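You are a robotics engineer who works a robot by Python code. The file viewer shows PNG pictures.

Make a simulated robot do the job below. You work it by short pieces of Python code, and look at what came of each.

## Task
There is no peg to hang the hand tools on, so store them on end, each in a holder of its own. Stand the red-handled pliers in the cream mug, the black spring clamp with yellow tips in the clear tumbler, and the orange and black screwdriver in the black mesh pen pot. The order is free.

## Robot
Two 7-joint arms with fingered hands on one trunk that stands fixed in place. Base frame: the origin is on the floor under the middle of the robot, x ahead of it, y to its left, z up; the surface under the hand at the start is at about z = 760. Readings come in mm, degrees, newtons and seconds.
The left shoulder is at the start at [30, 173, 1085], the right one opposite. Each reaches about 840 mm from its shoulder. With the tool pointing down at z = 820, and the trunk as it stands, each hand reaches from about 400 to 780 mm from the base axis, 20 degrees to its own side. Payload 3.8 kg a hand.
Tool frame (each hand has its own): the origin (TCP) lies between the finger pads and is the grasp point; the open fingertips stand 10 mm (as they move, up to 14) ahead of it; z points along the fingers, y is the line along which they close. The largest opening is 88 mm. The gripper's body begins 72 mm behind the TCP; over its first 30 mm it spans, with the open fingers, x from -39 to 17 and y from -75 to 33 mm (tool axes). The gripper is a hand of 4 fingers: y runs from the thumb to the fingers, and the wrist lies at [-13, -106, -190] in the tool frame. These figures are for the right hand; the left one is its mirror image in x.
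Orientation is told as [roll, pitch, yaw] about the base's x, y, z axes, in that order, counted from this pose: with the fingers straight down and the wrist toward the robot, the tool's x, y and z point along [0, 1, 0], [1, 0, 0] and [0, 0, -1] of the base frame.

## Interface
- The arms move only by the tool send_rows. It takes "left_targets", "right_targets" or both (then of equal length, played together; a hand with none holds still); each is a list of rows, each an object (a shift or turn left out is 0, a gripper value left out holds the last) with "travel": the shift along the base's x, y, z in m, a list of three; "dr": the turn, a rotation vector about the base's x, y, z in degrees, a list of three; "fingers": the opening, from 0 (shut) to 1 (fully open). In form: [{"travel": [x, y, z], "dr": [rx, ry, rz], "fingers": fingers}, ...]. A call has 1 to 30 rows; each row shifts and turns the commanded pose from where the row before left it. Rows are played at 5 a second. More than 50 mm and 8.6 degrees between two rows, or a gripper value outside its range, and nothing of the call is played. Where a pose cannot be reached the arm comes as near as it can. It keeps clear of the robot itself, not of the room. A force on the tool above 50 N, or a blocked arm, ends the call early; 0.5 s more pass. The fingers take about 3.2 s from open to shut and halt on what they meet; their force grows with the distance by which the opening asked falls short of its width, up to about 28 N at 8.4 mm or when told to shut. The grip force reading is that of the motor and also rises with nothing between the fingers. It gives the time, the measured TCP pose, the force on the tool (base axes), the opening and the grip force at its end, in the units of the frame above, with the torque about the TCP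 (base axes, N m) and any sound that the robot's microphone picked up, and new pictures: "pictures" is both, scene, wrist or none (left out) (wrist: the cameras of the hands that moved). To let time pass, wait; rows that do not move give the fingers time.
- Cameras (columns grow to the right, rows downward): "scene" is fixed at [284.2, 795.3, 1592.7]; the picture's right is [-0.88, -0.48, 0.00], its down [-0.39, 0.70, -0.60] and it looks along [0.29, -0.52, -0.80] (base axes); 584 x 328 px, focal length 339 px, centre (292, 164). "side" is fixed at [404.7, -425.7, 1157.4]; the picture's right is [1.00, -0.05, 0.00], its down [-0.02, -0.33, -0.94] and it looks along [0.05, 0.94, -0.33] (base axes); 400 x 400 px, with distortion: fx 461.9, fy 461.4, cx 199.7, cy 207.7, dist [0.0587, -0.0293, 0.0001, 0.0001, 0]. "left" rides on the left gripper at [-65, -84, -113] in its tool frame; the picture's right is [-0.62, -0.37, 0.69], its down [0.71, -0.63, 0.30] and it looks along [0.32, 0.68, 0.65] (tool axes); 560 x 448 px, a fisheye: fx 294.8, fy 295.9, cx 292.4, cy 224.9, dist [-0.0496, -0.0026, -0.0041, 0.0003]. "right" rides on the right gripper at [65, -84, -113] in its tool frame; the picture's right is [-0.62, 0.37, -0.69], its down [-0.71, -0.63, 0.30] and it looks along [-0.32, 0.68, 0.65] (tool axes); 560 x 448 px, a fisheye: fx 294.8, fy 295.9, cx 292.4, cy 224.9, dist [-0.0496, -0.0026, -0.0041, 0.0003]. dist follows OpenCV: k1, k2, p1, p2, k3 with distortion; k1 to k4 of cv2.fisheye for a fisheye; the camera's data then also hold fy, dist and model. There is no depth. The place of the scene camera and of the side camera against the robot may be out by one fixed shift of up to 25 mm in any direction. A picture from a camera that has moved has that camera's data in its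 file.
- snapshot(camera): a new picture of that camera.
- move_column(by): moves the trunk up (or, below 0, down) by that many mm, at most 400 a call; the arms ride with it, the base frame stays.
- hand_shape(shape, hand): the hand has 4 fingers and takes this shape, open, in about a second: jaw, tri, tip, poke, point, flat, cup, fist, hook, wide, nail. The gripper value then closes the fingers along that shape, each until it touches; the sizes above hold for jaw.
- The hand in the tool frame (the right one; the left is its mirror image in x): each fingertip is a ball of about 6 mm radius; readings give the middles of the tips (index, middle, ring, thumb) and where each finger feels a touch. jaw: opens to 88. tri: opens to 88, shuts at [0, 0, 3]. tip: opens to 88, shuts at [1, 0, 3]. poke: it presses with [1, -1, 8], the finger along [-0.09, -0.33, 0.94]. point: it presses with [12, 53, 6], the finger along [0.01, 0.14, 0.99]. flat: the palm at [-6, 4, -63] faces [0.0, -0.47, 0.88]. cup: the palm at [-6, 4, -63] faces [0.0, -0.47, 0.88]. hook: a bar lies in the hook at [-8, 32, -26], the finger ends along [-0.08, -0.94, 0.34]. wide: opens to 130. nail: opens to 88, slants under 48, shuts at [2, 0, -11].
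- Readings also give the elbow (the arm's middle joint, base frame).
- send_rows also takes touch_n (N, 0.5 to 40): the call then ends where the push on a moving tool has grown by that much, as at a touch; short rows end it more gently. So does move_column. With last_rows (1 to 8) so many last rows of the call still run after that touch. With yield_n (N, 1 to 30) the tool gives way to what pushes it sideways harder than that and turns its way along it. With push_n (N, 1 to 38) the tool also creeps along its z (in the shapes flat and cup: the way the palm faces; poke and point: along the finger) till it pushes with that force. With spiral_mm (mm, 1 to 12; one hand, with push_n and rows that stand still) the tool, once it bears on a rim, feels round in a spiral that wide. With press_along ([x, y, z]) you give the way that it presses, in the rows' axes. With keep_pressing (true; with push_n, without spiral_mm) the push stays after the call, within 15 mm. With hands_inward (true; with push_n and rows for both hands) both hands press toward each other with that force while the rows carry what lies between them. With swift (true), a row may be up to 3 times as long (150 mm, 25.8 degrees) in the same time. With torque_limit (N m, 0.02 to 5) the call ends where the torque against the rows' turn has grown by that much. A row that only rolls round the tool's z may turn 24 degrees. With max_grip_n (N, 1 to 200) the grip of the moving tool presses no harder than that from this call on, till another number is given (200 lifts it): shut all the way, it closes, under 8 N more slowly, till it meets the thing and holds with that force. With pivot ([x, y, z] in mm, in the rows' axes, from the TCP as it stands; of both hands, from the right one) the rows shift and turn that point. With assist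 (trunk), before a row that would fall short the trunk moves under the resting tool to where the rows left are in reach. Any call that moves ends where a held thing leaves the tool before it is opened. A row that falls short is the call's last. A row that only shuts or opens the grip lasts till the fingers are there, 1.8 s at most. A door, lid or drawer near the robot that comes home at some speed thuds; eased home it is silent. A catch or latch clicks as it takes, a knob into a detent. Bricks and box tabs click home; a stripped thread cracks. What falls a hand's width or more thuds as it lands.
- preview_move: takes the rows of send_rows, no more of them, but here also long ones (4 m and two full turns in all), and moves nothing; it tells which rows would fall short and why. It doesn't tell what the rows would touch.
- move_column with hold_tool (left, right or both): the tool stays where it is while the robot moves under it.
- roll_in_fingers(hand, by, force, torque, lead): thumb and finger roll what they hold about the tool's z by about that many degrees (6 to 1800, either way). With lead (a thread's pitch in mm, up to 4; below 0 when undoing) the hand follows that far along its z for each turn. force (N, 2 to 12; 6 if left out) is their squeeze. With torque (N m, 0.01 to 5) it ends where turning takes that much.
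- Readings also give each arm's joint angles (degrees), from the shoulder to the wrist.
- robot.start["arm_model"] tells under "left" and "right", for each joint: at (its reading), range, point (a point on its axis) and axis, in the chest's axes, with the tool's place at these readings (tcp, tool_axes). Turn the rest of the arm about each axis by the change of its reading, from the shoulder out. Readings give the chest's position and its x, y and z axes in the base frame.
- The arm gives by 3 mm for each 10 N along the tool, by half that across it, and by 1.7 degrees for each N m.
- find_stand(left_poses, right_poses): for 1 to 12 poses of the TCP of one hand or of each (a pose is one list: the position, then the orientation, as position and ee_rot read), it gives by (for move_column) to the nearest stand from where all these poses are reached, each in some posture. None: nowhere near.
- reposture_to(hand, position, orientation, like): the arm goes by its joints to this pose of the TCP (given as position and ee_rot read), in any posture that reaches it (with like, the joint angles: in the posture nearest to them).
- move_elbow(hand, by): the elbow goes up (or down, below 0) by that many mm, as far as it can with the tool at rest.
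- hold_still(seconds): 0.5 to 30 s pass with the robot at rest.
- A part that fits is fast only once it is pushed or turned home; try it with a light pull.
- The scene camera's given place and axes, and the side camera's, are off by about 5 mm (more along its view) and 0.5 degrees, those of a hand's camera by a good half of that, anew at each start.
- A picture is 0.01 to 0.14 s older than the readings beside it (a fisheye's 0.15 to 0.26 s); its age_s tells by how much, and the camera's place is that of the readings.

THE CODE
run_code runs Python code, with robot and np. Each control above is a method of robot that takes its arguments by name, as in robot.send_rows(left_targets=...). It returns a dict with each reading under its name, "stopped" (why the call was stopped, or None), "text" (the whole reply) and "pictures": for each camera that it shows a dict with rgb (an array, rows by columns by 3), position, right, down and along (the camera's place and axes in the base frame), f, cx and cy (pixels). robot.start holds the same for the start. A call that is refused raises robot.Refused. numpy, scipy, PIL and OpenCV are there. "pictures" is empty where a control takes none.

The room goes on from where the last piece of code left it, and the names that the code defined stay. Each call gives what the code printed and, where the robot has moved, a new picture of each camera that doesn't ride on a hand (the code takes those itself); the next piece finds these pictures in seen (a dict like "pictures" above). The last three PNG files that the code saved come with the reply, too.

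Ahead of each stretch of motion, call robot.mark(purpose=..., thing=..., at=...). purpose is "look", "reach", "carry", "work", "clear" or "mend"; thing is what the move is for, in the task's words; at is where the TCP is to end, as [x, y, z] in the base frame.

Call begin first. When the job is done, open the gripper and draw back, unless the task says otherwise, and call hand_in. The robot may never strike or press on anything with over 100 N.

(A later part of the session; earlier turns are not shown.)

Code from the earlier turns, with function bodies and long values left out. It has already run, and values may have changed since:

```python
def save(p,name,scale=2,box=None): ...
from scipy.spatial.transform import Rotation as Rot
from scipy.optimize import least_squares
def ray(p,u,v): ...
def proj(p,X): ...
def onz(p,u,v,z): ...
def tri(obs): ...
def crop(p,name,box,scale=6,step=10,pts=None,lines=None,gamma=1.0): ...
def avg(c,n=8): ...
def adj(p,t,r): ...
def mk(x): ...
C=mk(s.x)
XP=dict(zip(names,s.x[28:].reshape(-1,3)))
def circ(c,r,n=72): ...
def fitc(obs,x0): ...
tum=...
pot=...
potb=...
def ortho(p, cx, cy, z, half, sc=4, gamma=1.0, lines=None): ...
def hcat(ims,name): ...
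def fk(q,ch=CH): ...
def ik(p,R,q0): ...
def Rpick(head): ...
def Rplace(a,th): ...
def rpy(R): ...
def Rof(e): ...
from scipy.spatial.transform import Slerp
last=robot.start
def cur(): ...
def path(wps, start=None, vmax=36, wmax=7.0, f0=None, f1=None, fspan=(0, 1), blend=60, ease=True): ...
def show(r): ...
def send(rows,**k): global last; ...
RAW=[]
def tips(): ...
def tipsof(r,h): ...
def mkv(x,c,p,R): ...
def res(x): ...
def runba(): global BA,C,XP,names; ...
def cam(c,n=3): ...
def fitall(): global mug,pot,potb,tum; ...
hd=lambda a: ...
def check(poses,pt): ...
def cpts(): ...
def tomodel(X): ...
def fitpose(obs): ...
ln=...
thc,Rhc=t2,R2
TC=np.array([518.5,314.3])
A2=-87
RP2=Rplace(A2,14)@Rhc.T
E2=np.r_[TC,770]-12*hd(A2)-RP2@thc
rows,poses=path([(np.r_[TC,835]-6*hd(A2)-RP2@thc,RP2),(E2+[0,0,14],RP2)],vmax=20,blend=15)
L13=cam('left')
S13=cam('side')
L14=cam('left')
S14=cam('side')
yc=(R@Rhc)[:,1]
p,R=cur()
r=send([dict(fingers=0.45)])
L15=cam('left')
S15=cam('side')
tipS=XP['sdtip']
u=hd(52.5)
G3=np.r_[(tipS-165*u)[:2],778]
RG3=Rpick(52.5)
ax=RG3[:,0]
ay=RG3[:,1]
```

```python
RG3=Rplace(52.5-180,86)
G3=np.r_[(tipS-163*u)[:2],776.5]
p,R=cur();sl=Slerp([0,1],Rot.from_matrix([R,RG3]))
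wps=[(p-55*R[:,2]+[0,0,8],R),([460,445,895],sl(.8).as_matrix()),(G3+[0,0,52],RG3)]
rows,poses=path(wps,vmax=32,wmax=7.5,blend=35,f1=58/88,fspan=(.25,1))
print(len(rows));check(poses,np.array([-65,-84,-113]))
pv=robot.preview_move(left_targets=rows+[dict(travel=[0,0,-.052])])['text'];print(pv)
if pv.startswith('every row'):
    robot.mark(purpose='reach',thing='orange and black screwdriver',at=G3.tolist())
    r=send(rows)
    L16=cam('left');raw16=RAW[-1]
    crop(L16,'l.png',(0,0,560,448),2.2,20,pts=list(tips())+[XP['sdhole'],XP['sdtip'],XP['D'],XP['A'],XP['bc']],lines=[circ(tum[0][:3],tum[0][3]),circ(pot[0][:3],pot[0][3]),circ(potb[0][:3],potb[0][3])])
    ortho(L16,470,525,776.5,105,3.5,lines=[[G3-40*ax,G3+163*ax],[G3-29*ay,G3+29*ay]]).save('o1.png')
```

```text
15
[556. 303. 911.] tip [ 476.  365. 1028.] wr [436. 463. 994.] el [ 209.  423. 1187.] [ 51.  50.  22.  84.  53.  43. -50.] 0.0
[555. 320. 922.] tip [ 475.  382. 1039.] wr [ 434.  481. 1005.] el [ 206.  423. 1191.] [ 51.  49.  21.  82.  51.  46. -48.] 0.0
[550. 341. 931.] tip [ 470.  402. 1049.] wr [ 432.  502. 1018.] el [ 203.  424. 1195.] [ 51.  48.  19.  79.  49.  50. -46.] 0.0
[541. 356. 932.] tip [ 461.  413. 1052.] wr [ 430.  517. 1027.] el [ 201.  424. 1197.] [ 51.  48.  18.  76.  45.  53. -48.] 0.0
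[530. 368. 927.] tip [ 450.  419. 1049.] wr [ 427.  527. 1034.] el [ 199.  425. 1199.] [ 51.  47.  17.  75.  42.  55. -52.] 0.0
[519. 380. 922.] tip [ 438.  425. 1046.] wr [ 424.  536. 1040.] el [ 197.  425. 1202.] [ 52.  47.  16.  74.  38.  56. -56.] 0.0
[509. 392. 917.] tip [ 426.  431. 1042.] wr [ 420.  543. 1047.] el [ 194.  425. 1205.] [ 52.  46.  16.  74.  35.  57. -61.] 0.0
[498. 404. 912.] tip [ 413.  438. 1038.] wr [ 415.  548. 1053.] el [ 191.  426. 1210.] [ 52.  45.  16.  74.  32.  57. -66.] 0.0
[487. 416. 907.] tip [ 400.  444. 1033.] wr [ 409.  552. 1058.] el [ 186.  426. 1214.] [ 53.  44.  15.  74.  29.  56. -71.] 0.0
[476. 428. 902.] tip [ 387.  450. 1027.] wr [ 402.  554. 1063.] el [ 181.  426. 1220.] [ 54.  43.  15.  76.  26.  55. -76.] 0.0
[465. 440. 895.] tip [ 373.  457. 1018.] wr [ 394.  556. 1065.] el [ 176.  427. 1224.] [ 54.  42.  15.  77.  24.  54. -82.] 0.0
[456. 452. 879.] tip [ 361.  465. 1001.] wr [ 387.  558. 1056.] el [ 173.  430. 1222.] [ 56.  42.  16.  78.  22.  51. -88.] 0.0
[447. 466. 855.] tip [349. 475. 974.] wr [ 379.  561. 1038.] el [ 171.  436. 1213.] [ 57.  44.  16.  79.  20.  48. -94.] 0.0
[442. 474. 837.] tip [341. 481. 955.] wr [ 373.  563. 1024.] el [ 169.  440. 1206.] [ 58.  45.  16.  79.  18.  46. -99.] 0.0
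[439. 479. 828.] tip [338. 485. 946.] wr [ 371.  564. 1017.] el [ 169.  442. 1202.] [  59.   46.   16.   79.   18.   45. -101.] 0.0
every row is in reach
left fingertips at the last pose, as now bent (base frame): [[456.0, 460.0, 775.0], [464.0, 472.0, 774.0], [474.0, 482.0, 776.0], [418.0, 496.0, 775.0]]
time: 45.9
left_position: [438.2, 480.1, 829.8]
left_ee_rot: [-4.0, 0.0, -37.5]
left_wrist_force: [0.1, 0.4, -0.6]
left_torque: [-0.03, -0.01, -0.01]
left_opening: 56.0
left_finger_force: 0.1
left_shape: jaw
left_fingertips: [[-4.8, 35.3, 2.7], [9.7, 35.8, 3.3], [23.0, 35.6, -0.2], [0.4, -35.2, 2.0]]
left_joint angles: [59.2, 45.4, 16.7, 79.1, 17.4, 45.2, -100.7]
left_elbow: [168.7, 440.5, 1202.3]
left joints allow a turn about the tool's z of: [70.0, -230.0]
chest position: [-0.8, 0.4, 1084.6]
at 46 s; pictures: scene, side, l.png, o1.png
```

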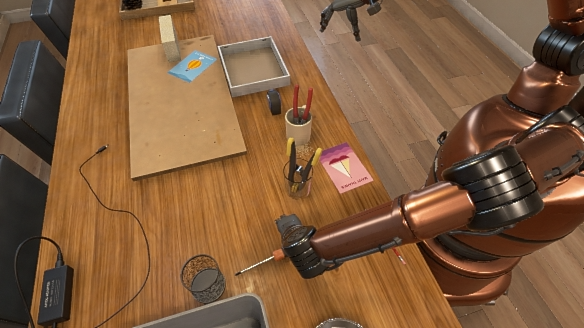

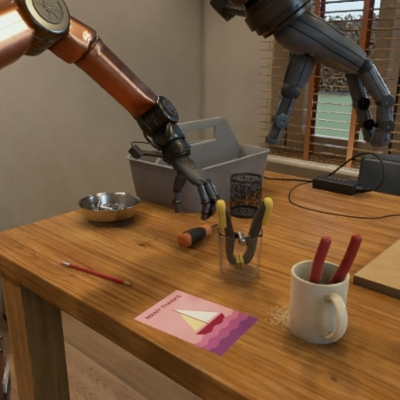

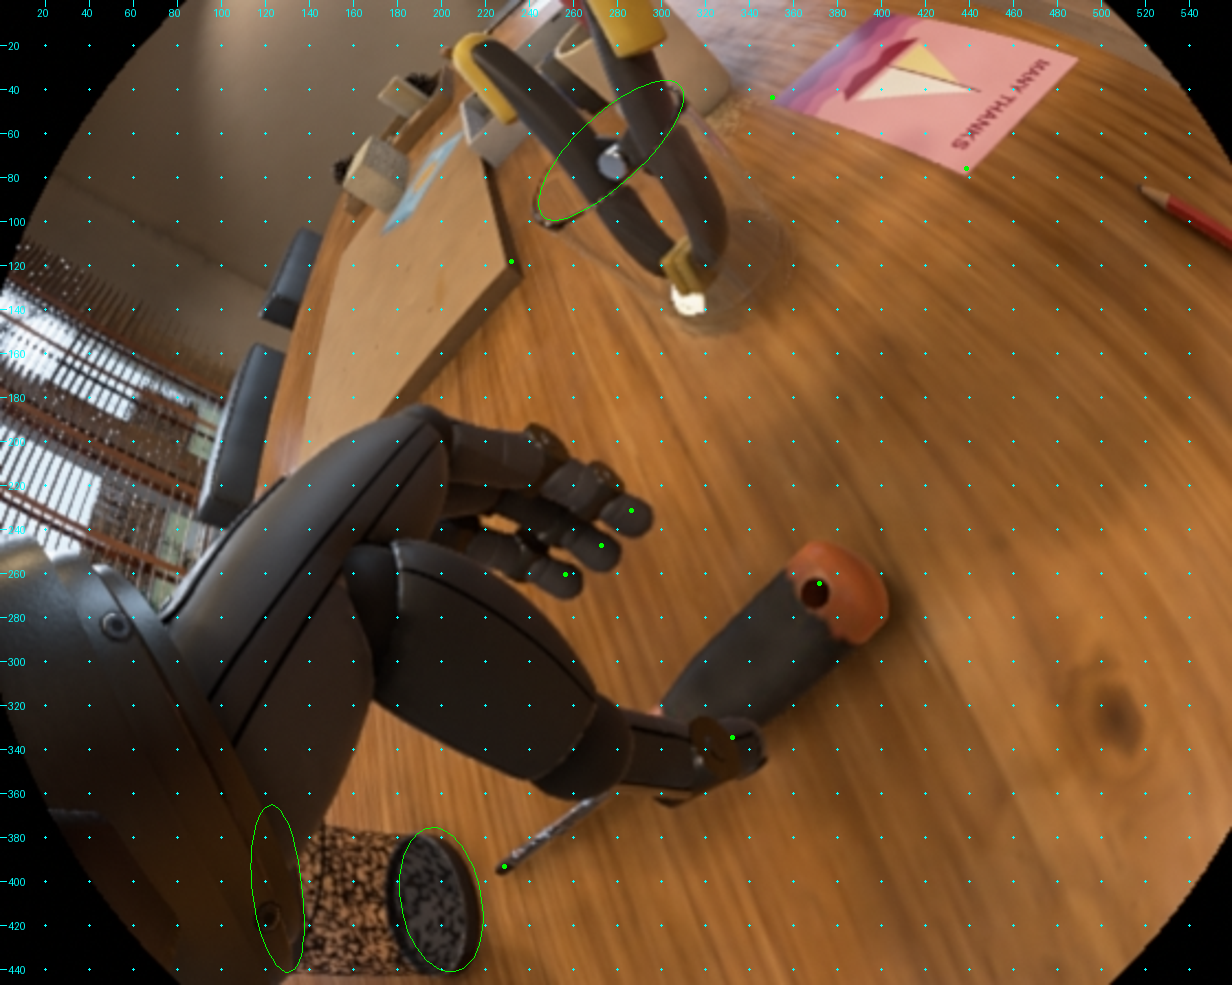

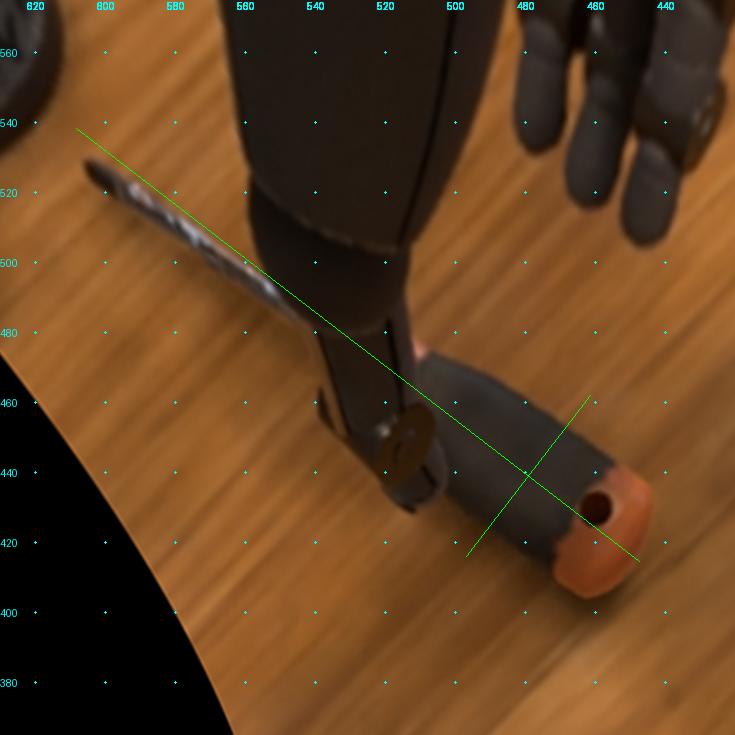

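```python
G3=np.array([438.8,479.8,776.])
rows,_=path([(G3,RG3)],vmax=17)
r=send(rows)
if not r['stopped'] and 'left_touch' not in r['text']:
    r=send([dict(fingers=0.0),dict(),dict()])
L17=cam('left');S17=cam('side');Sc17=cam('scene');print(tips().round(1));pose17=cur()
crop(L17,'l.png',(130,180,450,448),4,20,pts=list(tips())+[XP['sdhole'],XP['sdtip']])
p,R=cur();tS=R.T@(XP['sdtip']-p);print(tS)
PC=np.array([581.8,658.2])
for a in (-40,-35,-30,-25,-20,-10):
  for th,z,off in ((20,872,0),(31,764,-36)):
    Rr=Rplace(a,th);pp=np.r_[PC,z]+off*hd(a)-Rr@tS
    q,e=ik(pp,Rr,last['left_joint angles']);print(a,th,pp.round(),q.round(),round(e,1),'wrist',fk(q)[2][5].round())
```

```text
time: 47.4
left_position: [439.9, 479.9, 775.9]
left_ee_rot: [-4.0, 0.0, -37.5]
left_wrist_force: [0.5, 0.2, 0.0]
left_torque: [0.01, -0.01, 0.0]
left_opening: 56.0
left_finger_force: 0.1
left_shape: jaw
left_fingertips: [[-4.8, 35.3, 2.7], [9.7, 35.8, 3.3], [23.0, 35.6, -0.2], [0.4, -35.2, 2.0]]
left_joint angles: [60.1, 52.5, 16.9, 76.1, 16.9, 42.0, -103.6]
left_elbow: [177.5, 449.3, 1161.9]
left joints allow a turn about the tool's z of: [60.0, -220.0]
chest position: [-0.9, 0.4, 1084.6]
time: 49.4
left_position: [439.8, 479.9, 775.8]
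left_ee_rot: [-4.1, 0.0, -37.5]
left_wrist_force: [0.7, 0.8, 0.0]
left_mean force: [0.04, -0.02, 0.14]
left_torque: [-0.03, -0.02, 0.02]
left_opening: 23.6
left_finger_force: 28.4
left_shape: jaw
left_fingertips: [[-5.0, 17.8, 2.7], [9.3, 19.3, 1.7], [24.8, 17.5, 0.0], [-1.8, -19.9, 0.4]]
left_touch: [[-5.7, 16.1, 4.0], [8.2, 15.2, 2.6], [22.7, 12.8, 0.7], [-1.7, -17.4, 2.8]]
left_joint angles: [60.1, 52.5, 16.9, 76.1, 17.0, 42.0, -103.6]
left_elbow: [177.5, 449.3, 1161.9]
left joints allow a turn about the tool's z of: [60.0, -220.0]
chest position: [-0.9, 0.5, 1084.6]
[[450.8 465.  773.5]
 [460.7 475.4 773.4]
 [468.7 488.9 774. ]
 [422.9 490.6 775.5]]
[ 1.62098547e+02 -1.01937209e-01 -2.66982465e-01]
-40 20 [ 625.  622. 1024.] [ 55.  64.  24.  25.  42.  44. -12.] 0.1 wrist [ 417.  659. 1077.]
-40 31 [618. 628. 903.] [ 54.  77.  23.  13.  34.  43. -15.] 3.4 wrist [419. 652. 990.]
-35 20 [ 627.  626. 1024.] [ 56.  59.  24.  37.  50.  34. -19.] 0.0 wrist [ 417.  644. 1077.]
-35 31 [621. 631. 903.] [ 55.  70.  20.  29.  44.  32. -22.] 0.1 wrist [422. 641. 990.]
-30 20 [ 630.  630. 1024.] [ 57.  56.  26.  45.  57.  26. -25.] 0.0 wrist [ 419.  630. 1077.]
-30 31 [623. 634. 903.] [ 56.  66.  21.  38.  52.  24. -28.] 0.0 wrist [424. 627. 990.]
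-25 20 [ 632.  635. 1024.] [ 59.  54.  29.  50.  63.  18. -32.] 0.0 wrist [ 422.  616. 1077.]
-25 31 [625. 638. 903.] [ 57.  64.  24.  44.  59.  15. -36.] 0.0 wrist [427. 614. 990.]
-20 20 [ 634.  639. 1024.] [ 62.  55.  38.  54.  71.   8. -44.] 0.0 wrist [ 426.  602. 1077.]
-20 31 [627. 642. 903.] [ 59.  64.  32.  49.  66.   6. -47.] 0.0 wrist [432. 600. 990.]
-10 20 [ 637.  649. 1024.] [ 70.  65.  69.  59.  42. -16. -39.] 0.0 wrist [ 438.  576. 1077.]
-10 31 [629. 650. 903.] [ 67.  72.  61.  54.  42. -15. -43.] 0.0 wrist [444. 575. 990.]
at 49 s; pictures: scene, side, l.png
```

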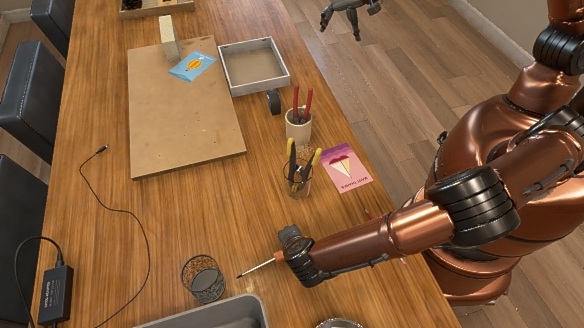

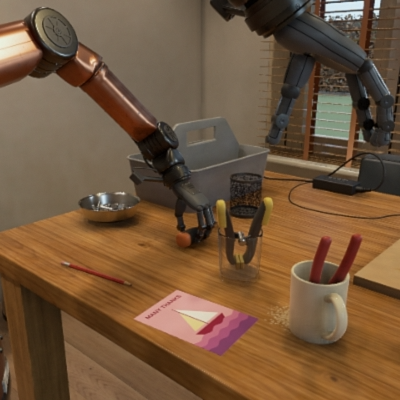

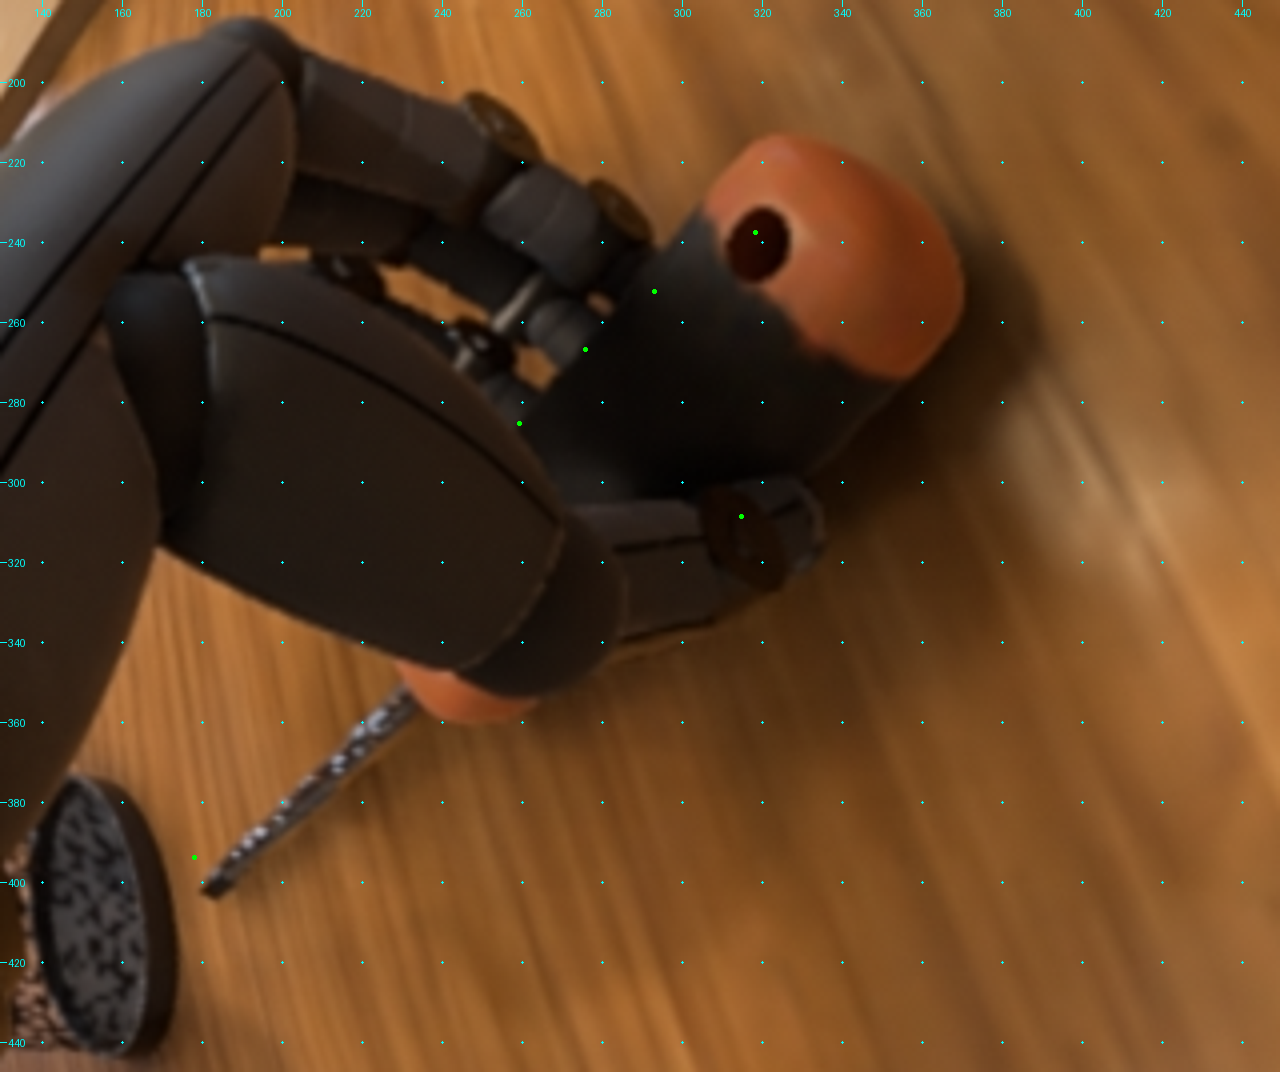

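```python
p,R=cur();tS=R.T@(onz(L17,181.5,402.5,764)-p);print(tS)
def framefrom(t,b):
    x=(t-b)/np.linalg.norm(t-b);y=np.cross([0,0,1],x);y/=np.linalg.norm(y);return np.c_[x,y,np.cross(x,y)]
Rhs=framefrom(tS,np.array([0,-.5,0]))
A3=-28
RP3=Rplace(A3,22)@Rhs.T
H3=np.r_[PC,878]+6*hd(A3)-RP3@tS
E3=np.r_[PC,763]-8*hd(A3)-RP3@tS
sl=Slerp([0,1],Rot.from_matrix([R,RP3]))
wps=[(p+[4,-4,60],R),([500,490,985],sl(.33).as_matrix()),([590,585,1048],sl(.8).as_matrix()),(H3,RP3)]
rows,poses=path(wps,vmax=30,wmax=7,blend=35)
print(len(rows));check(poses,tS)
rows2,_=path([(E3,RP3)],start=(H3,RP3))
print(robot.preview_move(left_targets=rows+[dict(travel=((E3-H3)/1000).tolist())])['text'])
```

```text
[160.93981116  -8.92078928   0.29396714]
20
[440. 479. 786.] tip [531. 612. 774.] wr [372. 564. 974.] el [ 176.  450. 1170.] [  60.   51.   17.   76.   17.   43. -103.] 0.0
[442. 478. 806.] tip [532. 611. 794.] wr [374. 563. 994.] el [ 174.  446. 1184.] [  59.   49.   17.   78.   17.   44. -101.] 0.0
[446. 477. 835.] tip [533. 612. 821.] wr [ 375.  565. 1021.] el [ 169.  442. 1201.] [ 59.  46.  17.  78.  18.  46. -99.] 0.0
[454. 479. 863.] tip [533. 618. 843.] wr [ 375.  571. 1044.] el [ 165.  439. 1212.] [ 59.  43.  18.  78.  21.  48. -95.] 0.0
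[465. 481. 891.] tip [531. 625. 862.] wr [ 373.  578. 1063.] el [ 160.  438. 1220.] [ 60.  42.  19.  76.  24.  50. -91.] 0.0
[475. 484. 919.] tip [528. 631. 880.] wr [ 371.  585. 1082.] el [ 155.  436. 1227.] [ 60.  40.  20.  75.  28.  51. -86.] 0.0
[486. 486. 947.] tip [526. 634. 898.] wr [ 370.  589. 1100.] el [ 151.  434. 1235.] [ 61.  39.  21.  74.  32.  51. -82.] 0.0
[497. 491. 972.] tip [524. 638. 912.] wr [ 368.  593. 1115.] el [ 148.  432. 1240.] [ 61.  38.  21.  73.  35.  51. -77.] 0.0
[508. 499. 989.] tip [523. 643. 919.] wr [ 368.  599. 1122.] el [ 147.  433. 1239.] [ 62.  38.  22.  71.  38.  51. -72.] 0.0
[520. 511. 999.] tip [523. 650. 918.] wr [ 368.  607. 1122.] el [ 149.  436. 1233.] [ 62.  39.  22.  69.  41.  50. -68.] 0.0
[ 532.  524. 1007.] tip [524. 656. 916.] wr [ 369.  614. 1120.] el [ 151.  439. 1227.] [ 62.  40.  22.  67.  44.  49. -64.] 0.0
[ 544.  536. 1016.] tip [526. 660. 914.] wr [ 371.  619. 1119.] el [ 153.  441. 1221.] [ 62.  42.  23.  64.  47.  47. -60.] 0.0
[ 556.  549. 1024.] tip [529. 663. 913.] wr [ 374.  622. 1118.] el [ 156.  442. 1216.] [ 62.  43.  23.  62.  50.  45. -56.] 0.0
[ 568.  562. 1033.] tip [533. 664. 913.] wr [ 378.  624. 1118.] el [ 159.  442. 1212.] [ 61.  44.  23.  61.  53.  42. -52.] 0.0
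[ 580.  575. 1041.] tip [538. 664. 913.] wr [ 383.  625. 1118.] el [ 163.  442. 1207.] [ 61.  45.  23.  59.  55.  39. -48.] 0.0
[ 594.  588. 1044.] tip [547. 662. 909.] wr [ 391.  625. 1113.] el [ 170.  442. 1200.] [ 60.  46.  23.  57.  58.  35. -44.] 0.0
[ 609.  601. 1040.] tip [558. 661. 900.] wr [ 402.  624. 1104.] el [ 179.  442. 1188.] [ 58.  49.  23.  54.  60.  31. -40.] 0.0
[ 625.  614. 1034.] tip [572. 658. 888.] wr [ 415.  622. 1093.] el [ 191.  440. 1173.] [ 56.  52.  22.  50.  62.  28. -36.] 0.0
[ 635.  623. 1030.] tip [582. 656. 881.] wr [ 425.  621. 1085.] el [ 200.  438. 1162.] [ 55.  54.  21.  47.  62.  25. -32.] 0.0
[ 641.  627. 1027.] tip [587. 655. 878.] wr [ 430.  620. 1082.] el [ 206.  436. 1156.] [ 54.  55.  21.  45.  63.  24. -30.] 0.0
every row is in reach
left fingertips at the last pose, as now bent (base frame): [[640.0, 647.0, 916.0], [636.0, 652.0, 904.0], [629.0, 654.0, 891.0], [620.0, 615.0, 912.0]]
at 49 s; pictures: scene, side
```

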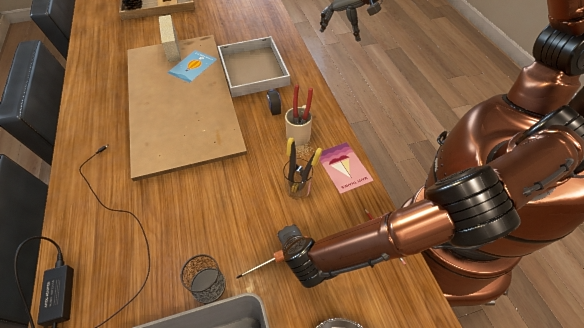

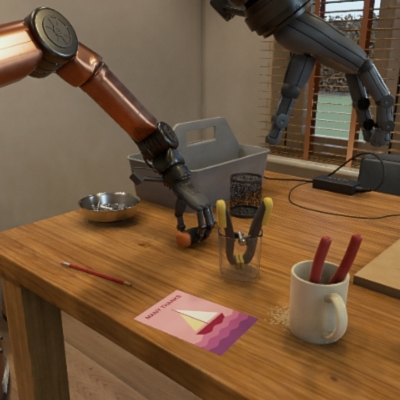

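```python
wps=[(p+[0,-12,60],R),([497,482,982],sl(.33).as_matrix()),([590,585,1044],sl(.8).as_matrix()),(H3,RP3)]
rows,poses=path(wps,vmax=30,wmax=7,blend=35)
robot.mark(purpose='carry',thing='orange and black screwdriver',at=E3.tolist())
r=send(rows)
def spts():
    p,R=cur();return [p+R@(tS-s*Rhs[:,0]) for s in (0,104.6,203)]
ln=[circ(pot[0][:3],pot[0][3]),circ(potb[0][:3],potb[0][3])]
L18=cam('left');S18=cam('side');Sc18=cam('scene')
crop(L18,'l.png',(110,180,400,448),4,20,pts=spts(),lines=ln)
crop(S18,'s.png',(190,70,320,225),7,pts=spts(),lines=ln,gamma=.7)
crop(Sc18,'sc.png',(130,205,250,315),9,pts=spts(),lines=ln)
```

```text
time: 53.9
left_position: [639.8, 627.3, 1026.4]
left_ee_rot: [-68.2, -2.8, 61.0]
left_wrist_force: [0.4, -0.2, -0.7]
left_torque: [0.03, 0.03, -0.02]
left_opening: 22.7
left_finger_force: 27.9
left_shape: jaw
left_fingertips: [[-5.6, 16.8, 2.5], [9.4, 18.4, 3.6], [22.9, 18.6, 0.7], [1.5, -21.0, 2.0]]
left_touch: [[-4.9, 15.0, 4.3], [8.8, 15.2, 3.7], [23.4, 14.4, 1.4], [2.0, -17.7, 1.8]]
left_joint angles: [55.0, 54.8, 22.3, 46.0, 63.6, 23.5, -31.8]
left_elbow: [203.9, 438.6, 1158.6]
left joints allow a turn about the tool's z of: [30.0, -40.0]
chest position: [-0.9, 0.5, 1084.6]
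at 54 s; pictures: scene, side, l.png, s.png, sc.png
```

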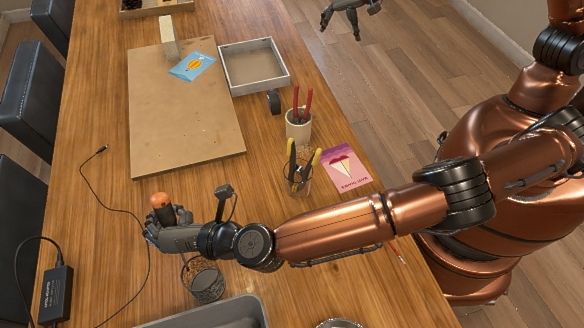

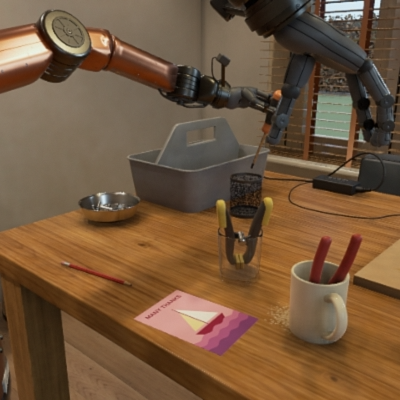

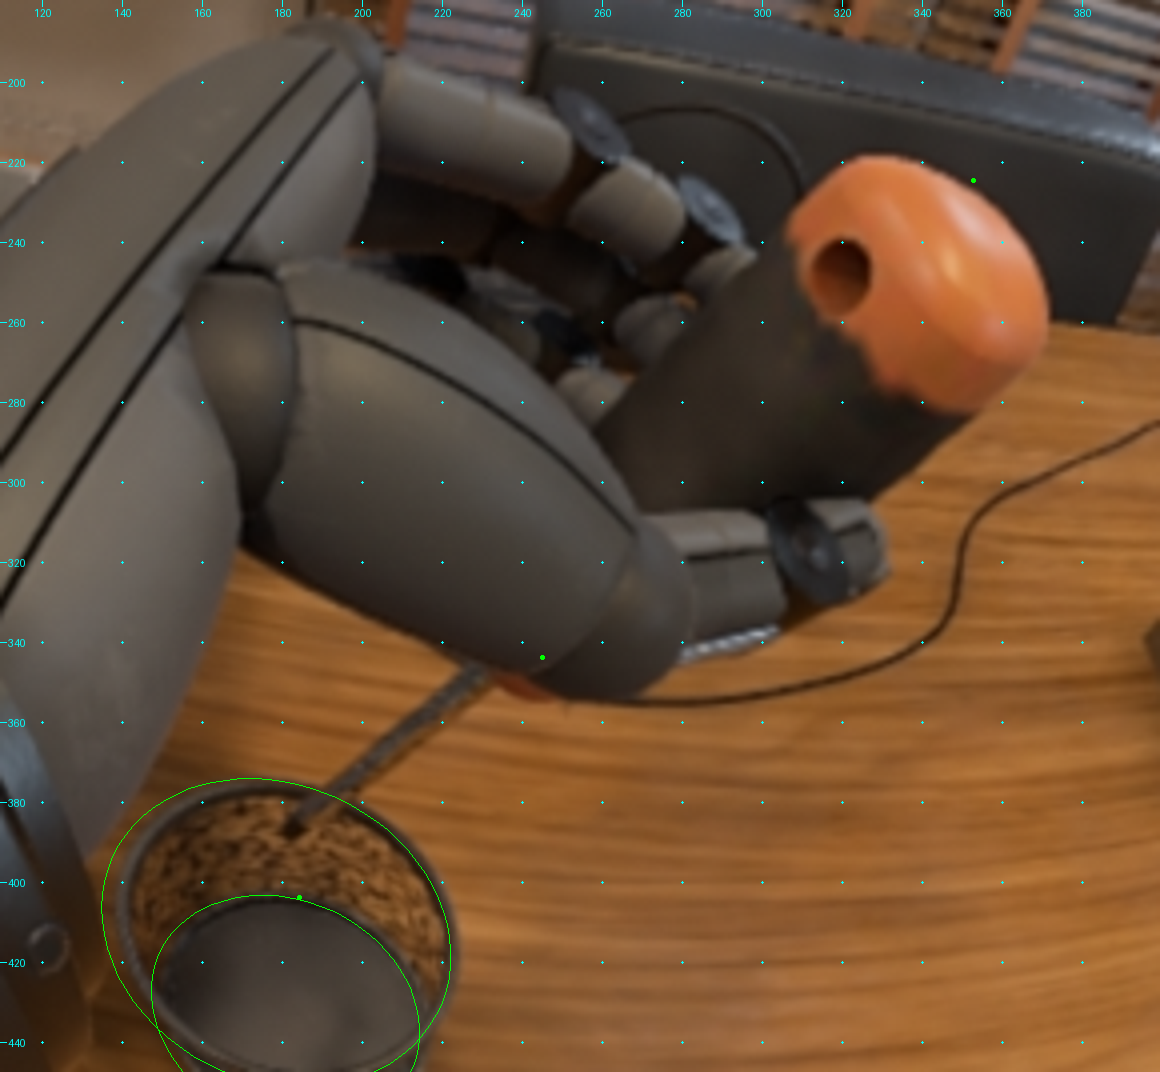

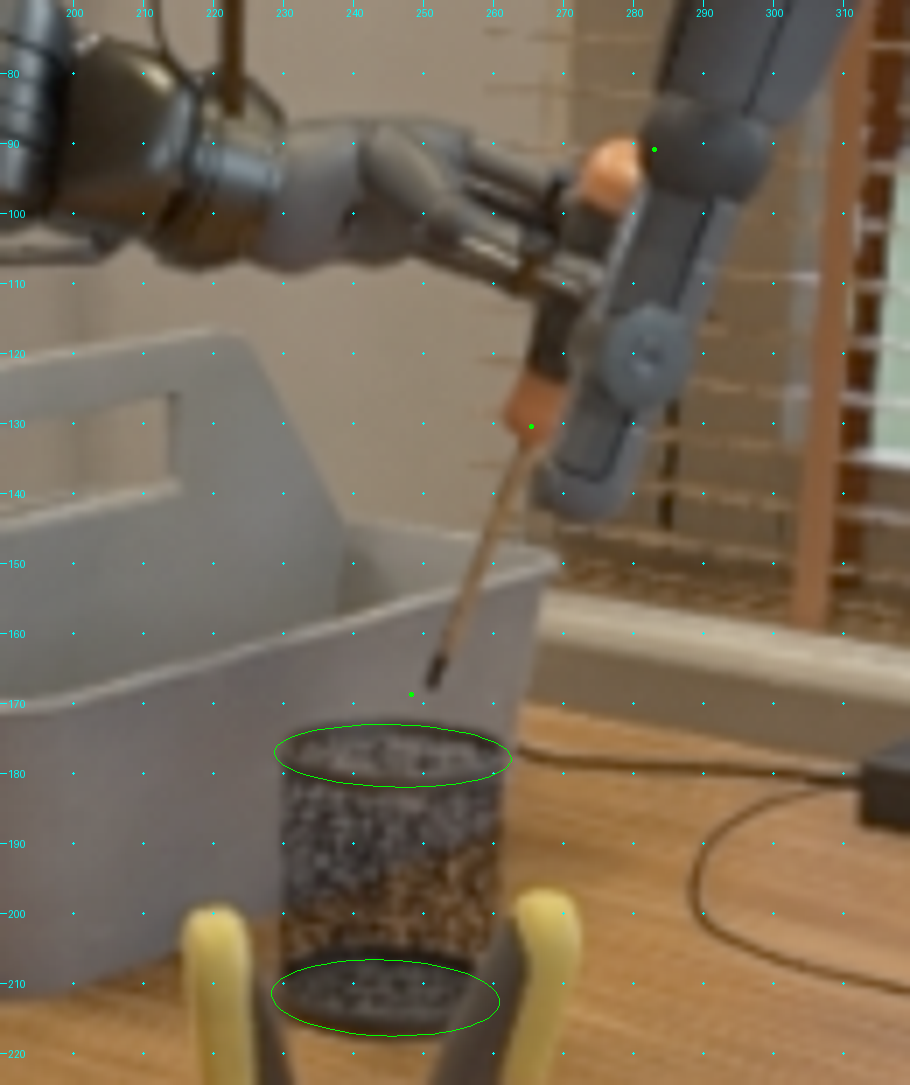

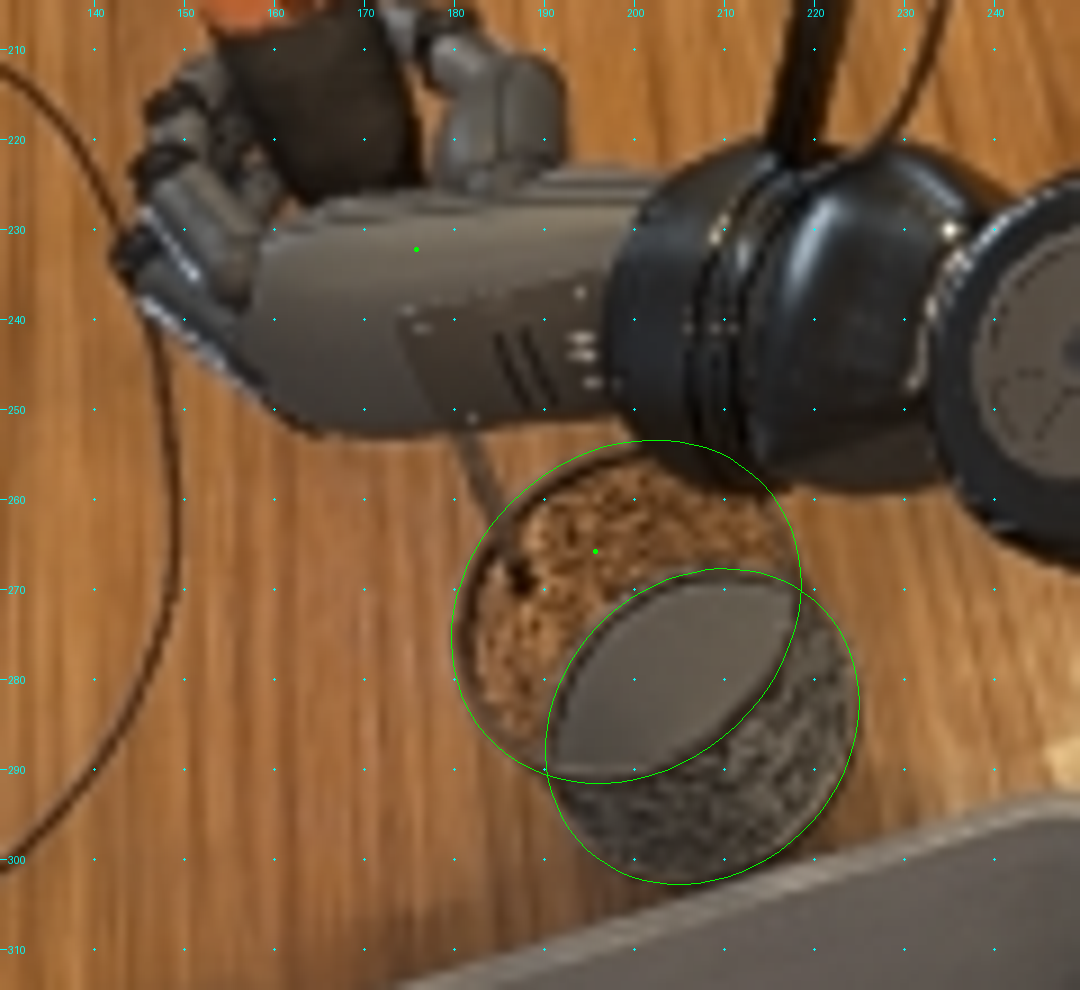

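```python
def fitaxis(tipobs,lineobs,sobs=()):
    p,R=cur()
    def f(x):
        T=x[:3];d=np.array([x[3],x[4],1]);d/=np.linalg.norm(d);r=[]
        for c,uv,sg in tipobs: r+=list((proj(c,T)-uv)/sg)
        for c,s_,uv,sg in sobs: r+=list((proj(c,T+s_*d)-uv)/sg)
        for c,uv,sg in lineobs:
            o,w=ray(c,*uv);n=np.cross(w,d);n/=np.linalg.norm(n);r.append((T-o)@n/sg)
        return r
    s=least_squares(f,np.r_[p+R@tS,.3,-.2]);print(np.round(s.fun,1));d=np.r_[s.x[3:],1]
    return s.x[:3],d/np.linalg.norm(d)
o=np.array([-2.7,-1.3])
T,d=fitaxis([(L18,o+(181.3,388),1.5),(S18,(251,168),.6),(Sc18,(188,270.5),.6)],[(L18,o+(228,348),1),(S18,(265,133.3),1.5),(Sc18,(180.7,253),1.5),(S18,(277.5,94.5),2),(Sc18,(159.5,200),2),(L18,o+(338,251),1)])
print(T,d,np.degrees(np.arccos(d[2])),np.degrees(np.arctan2(d[1],d[0])))
p,R=cur();tS=R.T@(T-p);Rhs=framefrom(tS,tS+R.T@d*160);print(tS,tS+R.T@d*160)
for s_ in (95,100,105,125,200,205): print(s_,proj(S18,T+s_*d).round(1))
crop(Sc18,'sc.png',(130,175,250,315),7,pts=spts(),lines=ln)
crop(C['l8'],'l.png',(180,330,260,448),8,pts=[XP['sdtip']+s_*np.r_[-u[:2],.07] for s_ in (0,100,105,110,125)])
```

```text
[ 0.7 -0.1 -0.2 -0.  -0.5  0.5  1.  -1.5 -0.   1.2  0.2 -0.6]
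[596.18812983 671.11251159 874.34208206] [ 0.24130315 -0.26583108  0.93333093] 21.039853115766096 -47.76899641900362
[163.84760404   9.72733197   1.57590112] [ 4.32330643 -1.43812492 -3.65200916]
95 [263.6 134.3]
100 [264.3 132.4]
105 [265.  130.5]
125 [267.9 122.9]
200 [279.2  92.9]
205 [280.   90.8]
at 54 s; pictures: sc.png, l.png
```

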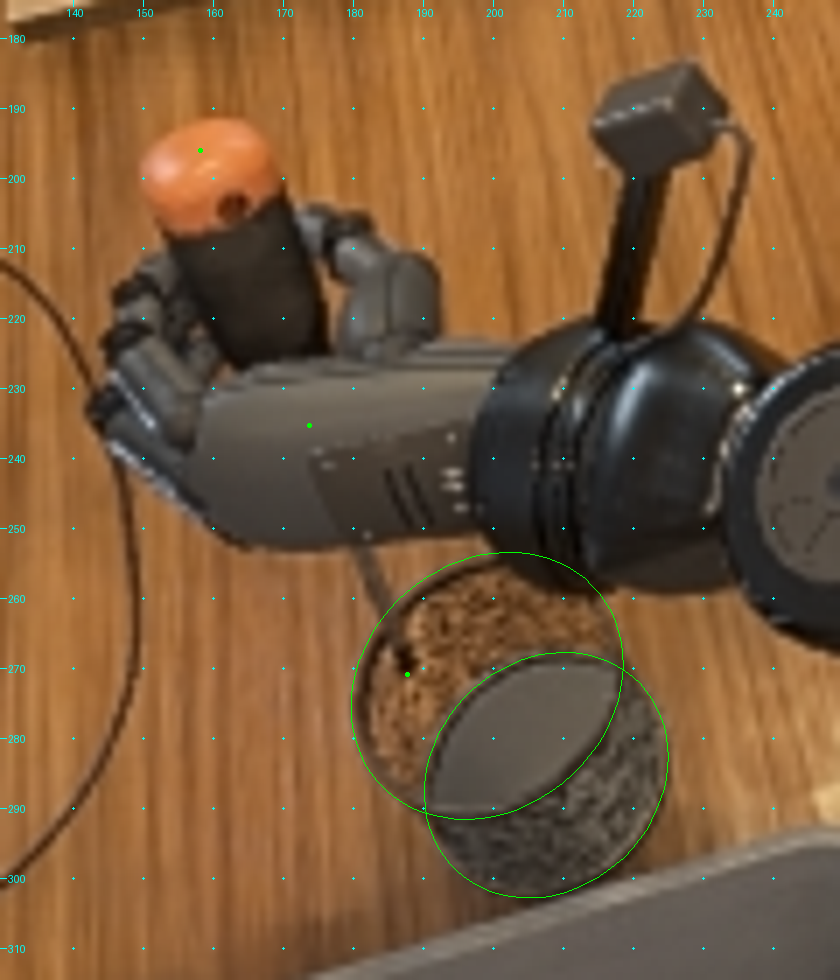

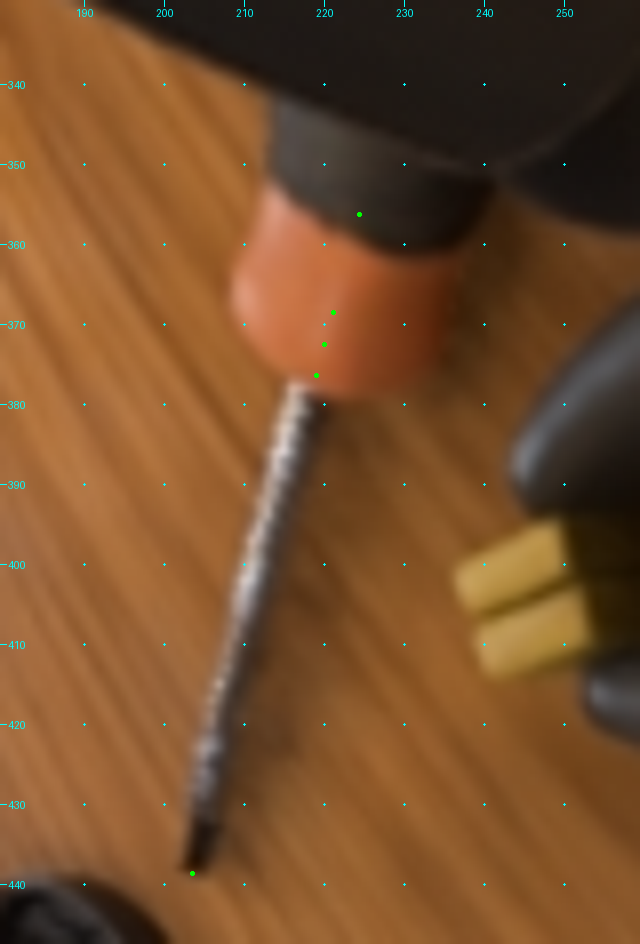

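```python
A3=-48;p,R=cur()
E3=np.r_[PC,763]-6*hd(A3)-R@tS
robot.mark(purpose='carry',thing='orange and black screwdriver',at=E3.tolist())
rows,poses=path([(E3+[0,0,10],R)],vmax=20)
pv=robot.preview_move(left_targets=rows+[dict(travel=[0,0,-.016])])['text'];print(pv)
if pv.startswith('every row'):
    r=send(rows)
    if not r['stopped']: r=send([dict(travel=[0,0,-.002])]*9,touch_n=2.2)
    L19=cam('left');S19=cam('side');Sc19=cam('scene');print(np.round(spts(),1))
    crop(L19,'l.png',(110,180,400,448),4,20,pts=spts(),lines=ln,gamma=.7)
    crop(S19,'s.png',(190,110,320,225),7,pts=spts(),lines=ln,gamma=.7)
    crop(Sc19,'sc.png',(140,205,260,315),8,pts=spts(),lines=ln)
```

```text
every row is in reach
left fingertips at the last pose, as now bent (base frame): [[634.0, 631.0, 914.0], [631.0, 636.0, 901.0], [624.0, 639.0, 889.0], [613.0, 600.0, 906.0]]
time: 55.8
left_position: [620.9, 619.8, 925.6]
left_ee_rot: [-68.3, -3.1, 60.9]
left_wrist_force: [0.7, 0.1, -0.3]
left_torque: [-0.02, -0.01, 0.01]
left_opening: 22.5
left_finger_force: 28.0
left_shape: jaw
left_fingertips: [[-4.2, 18.0, 4.0], [9.5, 17.7, 3.0], [22.7, 18.2, 0.4], [0.8, -20.8, 1.7]]
left_touch: [[-3.9, 14.3, 5.0], [8.0, 15.3, 3.4], [22.3, 14.3, 0.7], [1.1, -16.8, 2.1]]
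left_joint angles: [64.1, 64.7, 36.7, 51.3, 71.8, 20.2, -57.2]
left_elbow: [185.4, 459.4, 1096.6]
left joints allow a turn about the tool's z of: [30.0, -10.0]
chest position: [-0.8, 0.5, 1084.6]
time: 57.6
left_position: [621.6, 619.4, 918.1]
left_ee_rot: [-68.0, -3.1, 60.9]
left_wrist_force: [0.3, -0.1, -0.9]
left_torque: [-0.03, -0.03, -0.02]
left_opening: 22.4
left_finger_force: 27.6
left_shape: jaw
left_fingertips: [[-4.2, 18.0, 4.0], [9.5, 17.7, 3.0], [23.2, 17.0, -0.8], [0.2, -21.2, 2.5]]
left_touch: [[-5.1, 14.9, 4.0], [9.2, 14.6, 3.4], [23.1, 12.7, 1.2], [-0.6, -18.3, 1.3]]
left_joint angles: [64.1, 65.8, 36.9, 50.5, 71.9, 20.3, -57.9]
left_elbow: [180.7, 459.0, 1093.5]
left joints allow a turn about the tool's z of: [30.0, -20.0]
chest position: [-0.9, 0.4, 1084.6]
stopped in row 6 (left hand): the force on the tool changed by as much as was asked; the commanded pose now lies on the row's line, as far along as the tool got
[[578.  664.2 766.3]
 [603.2 635.8 863.8]
 [627.  609.  955.4]]
at 58 s; pictures: scene, side, l.png, s.png, sc.png
```

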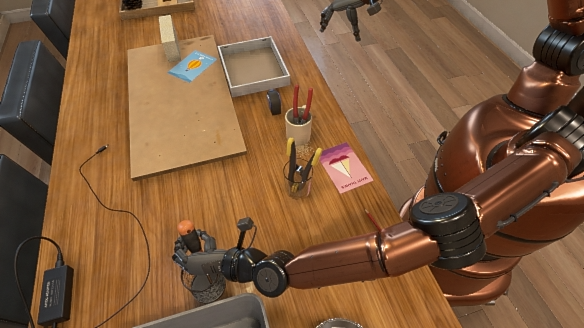

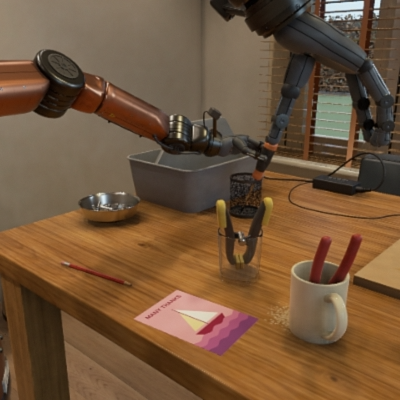

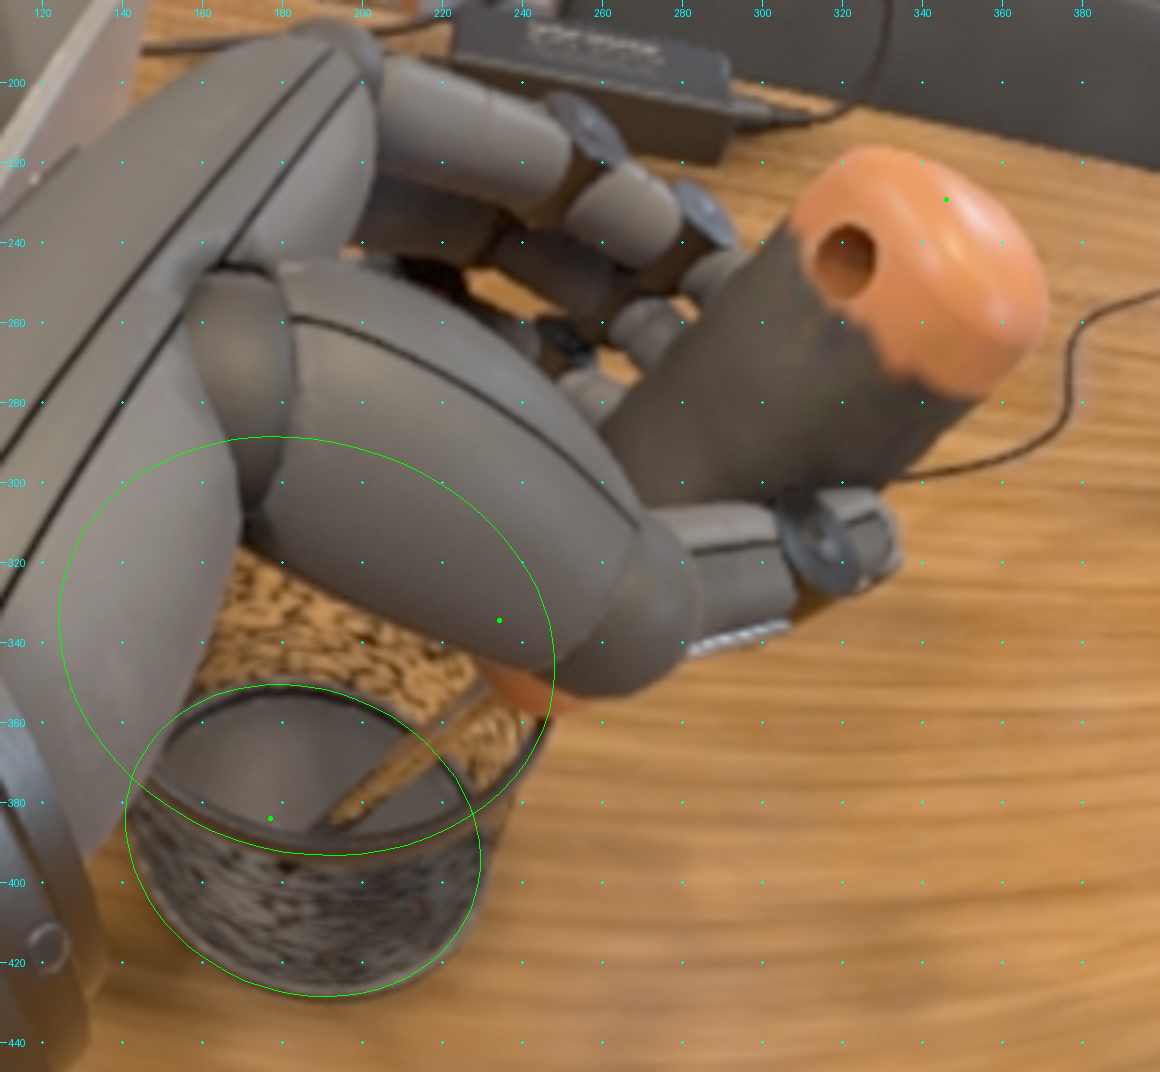

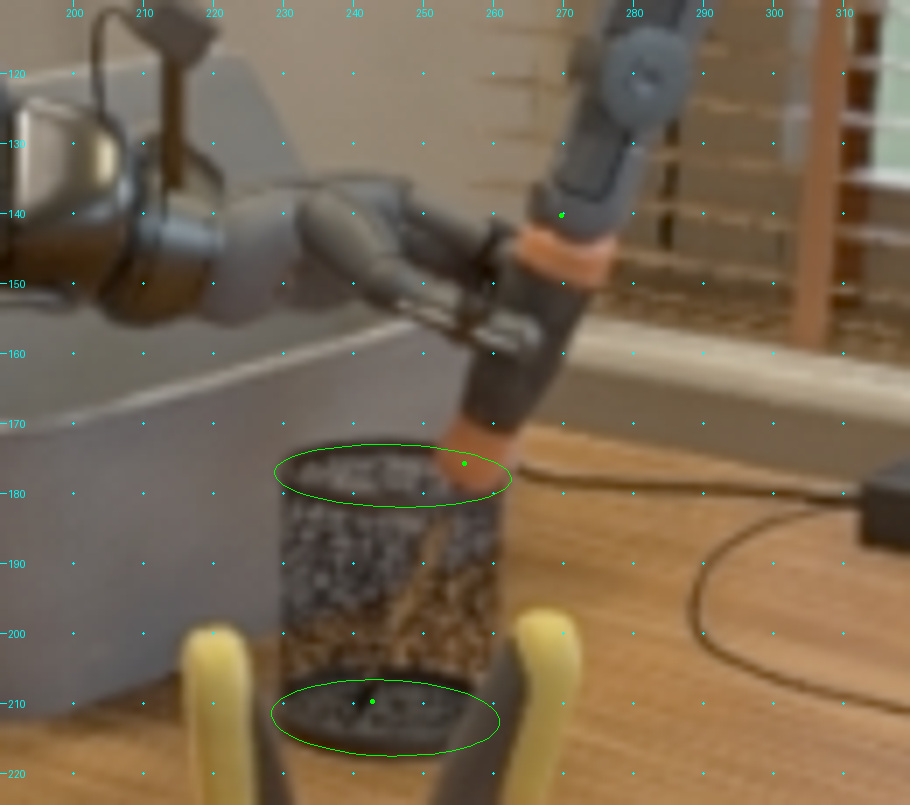

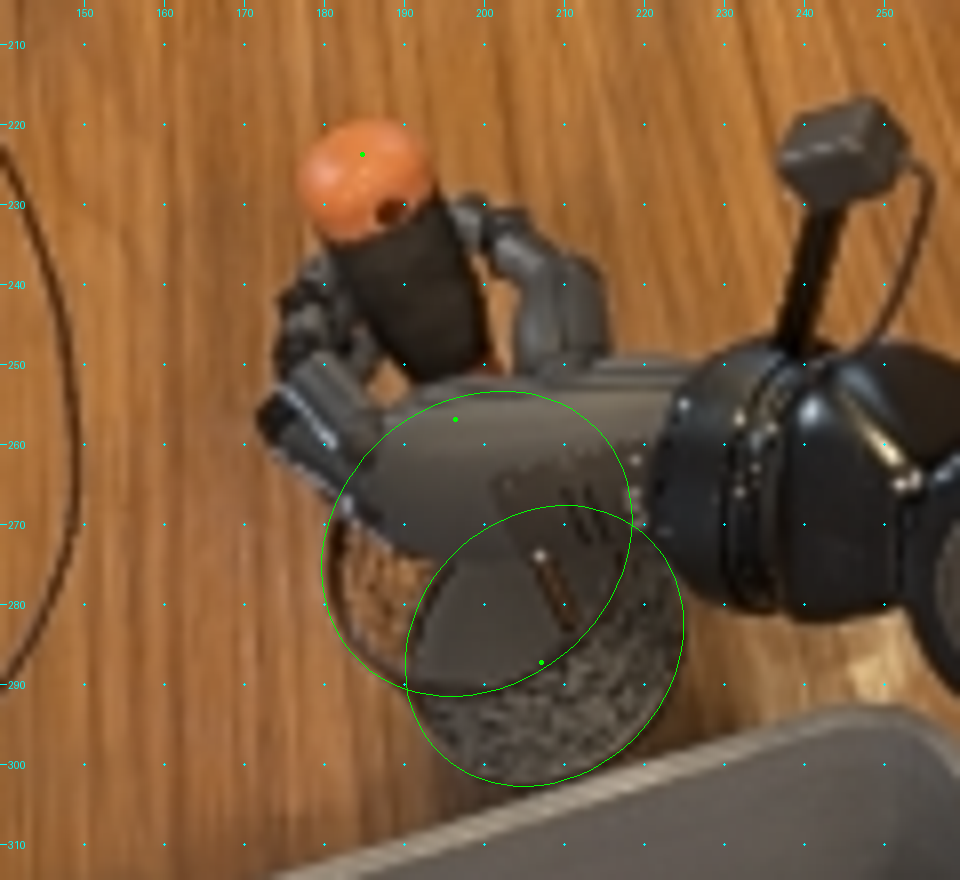

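```python
o=np.array([-1.,0])
T,d=fitaxis([(L19,o+(181,396.5),1.5),(S19,(240.3,211.5),.8)],[(L19,o+(228,354.5),1),(L19,o+(195,383),1),(S19,(255.7,178),2),(Sc19,(210.5,282),1.5),(Sc19,(207.5,276),1.5),(S19,(270,146.5),2),(Sc19,(185.5,227),2),(L19,o+(339,247),1)])
lean=np.degrees(np.arccos(d[2]));hdg=np.degrees(np.arctan2(d[1],d[0]));print(T,T[:2]-PC,lean,hdg)
X=T+d*(853-T[2])/d[2];print('rim crossing',X[:2]-PC,np.linalg.norm(X[:2]-PC),np.linalg.norm(X-T))
p,R=cur();tS=R.T@(T-p);Rhs=framefrom(tS,tS+R.T@d*160);print(tS,tS+R.T@d*160)
```

```text
[-0.5 -0.4  0.5  0.1 -0.1  0.2  0.2  0.1  0.5  0.   0.1 -0.1]
[571.69175637 654.32817135 765.00932888] [-10.10824363  -3.87182865] 22.27870657573226 -37.66940728931657
rim crossing [ 18.42666366 -25.90178393] 31.787487236487774 95.08900077109996
[164.74810314  -2.0409821    1.20848006] [ 4.75135259 -3.05954196  1.25695798]
at 58 s; pictures: none, as the robot has not moved
```

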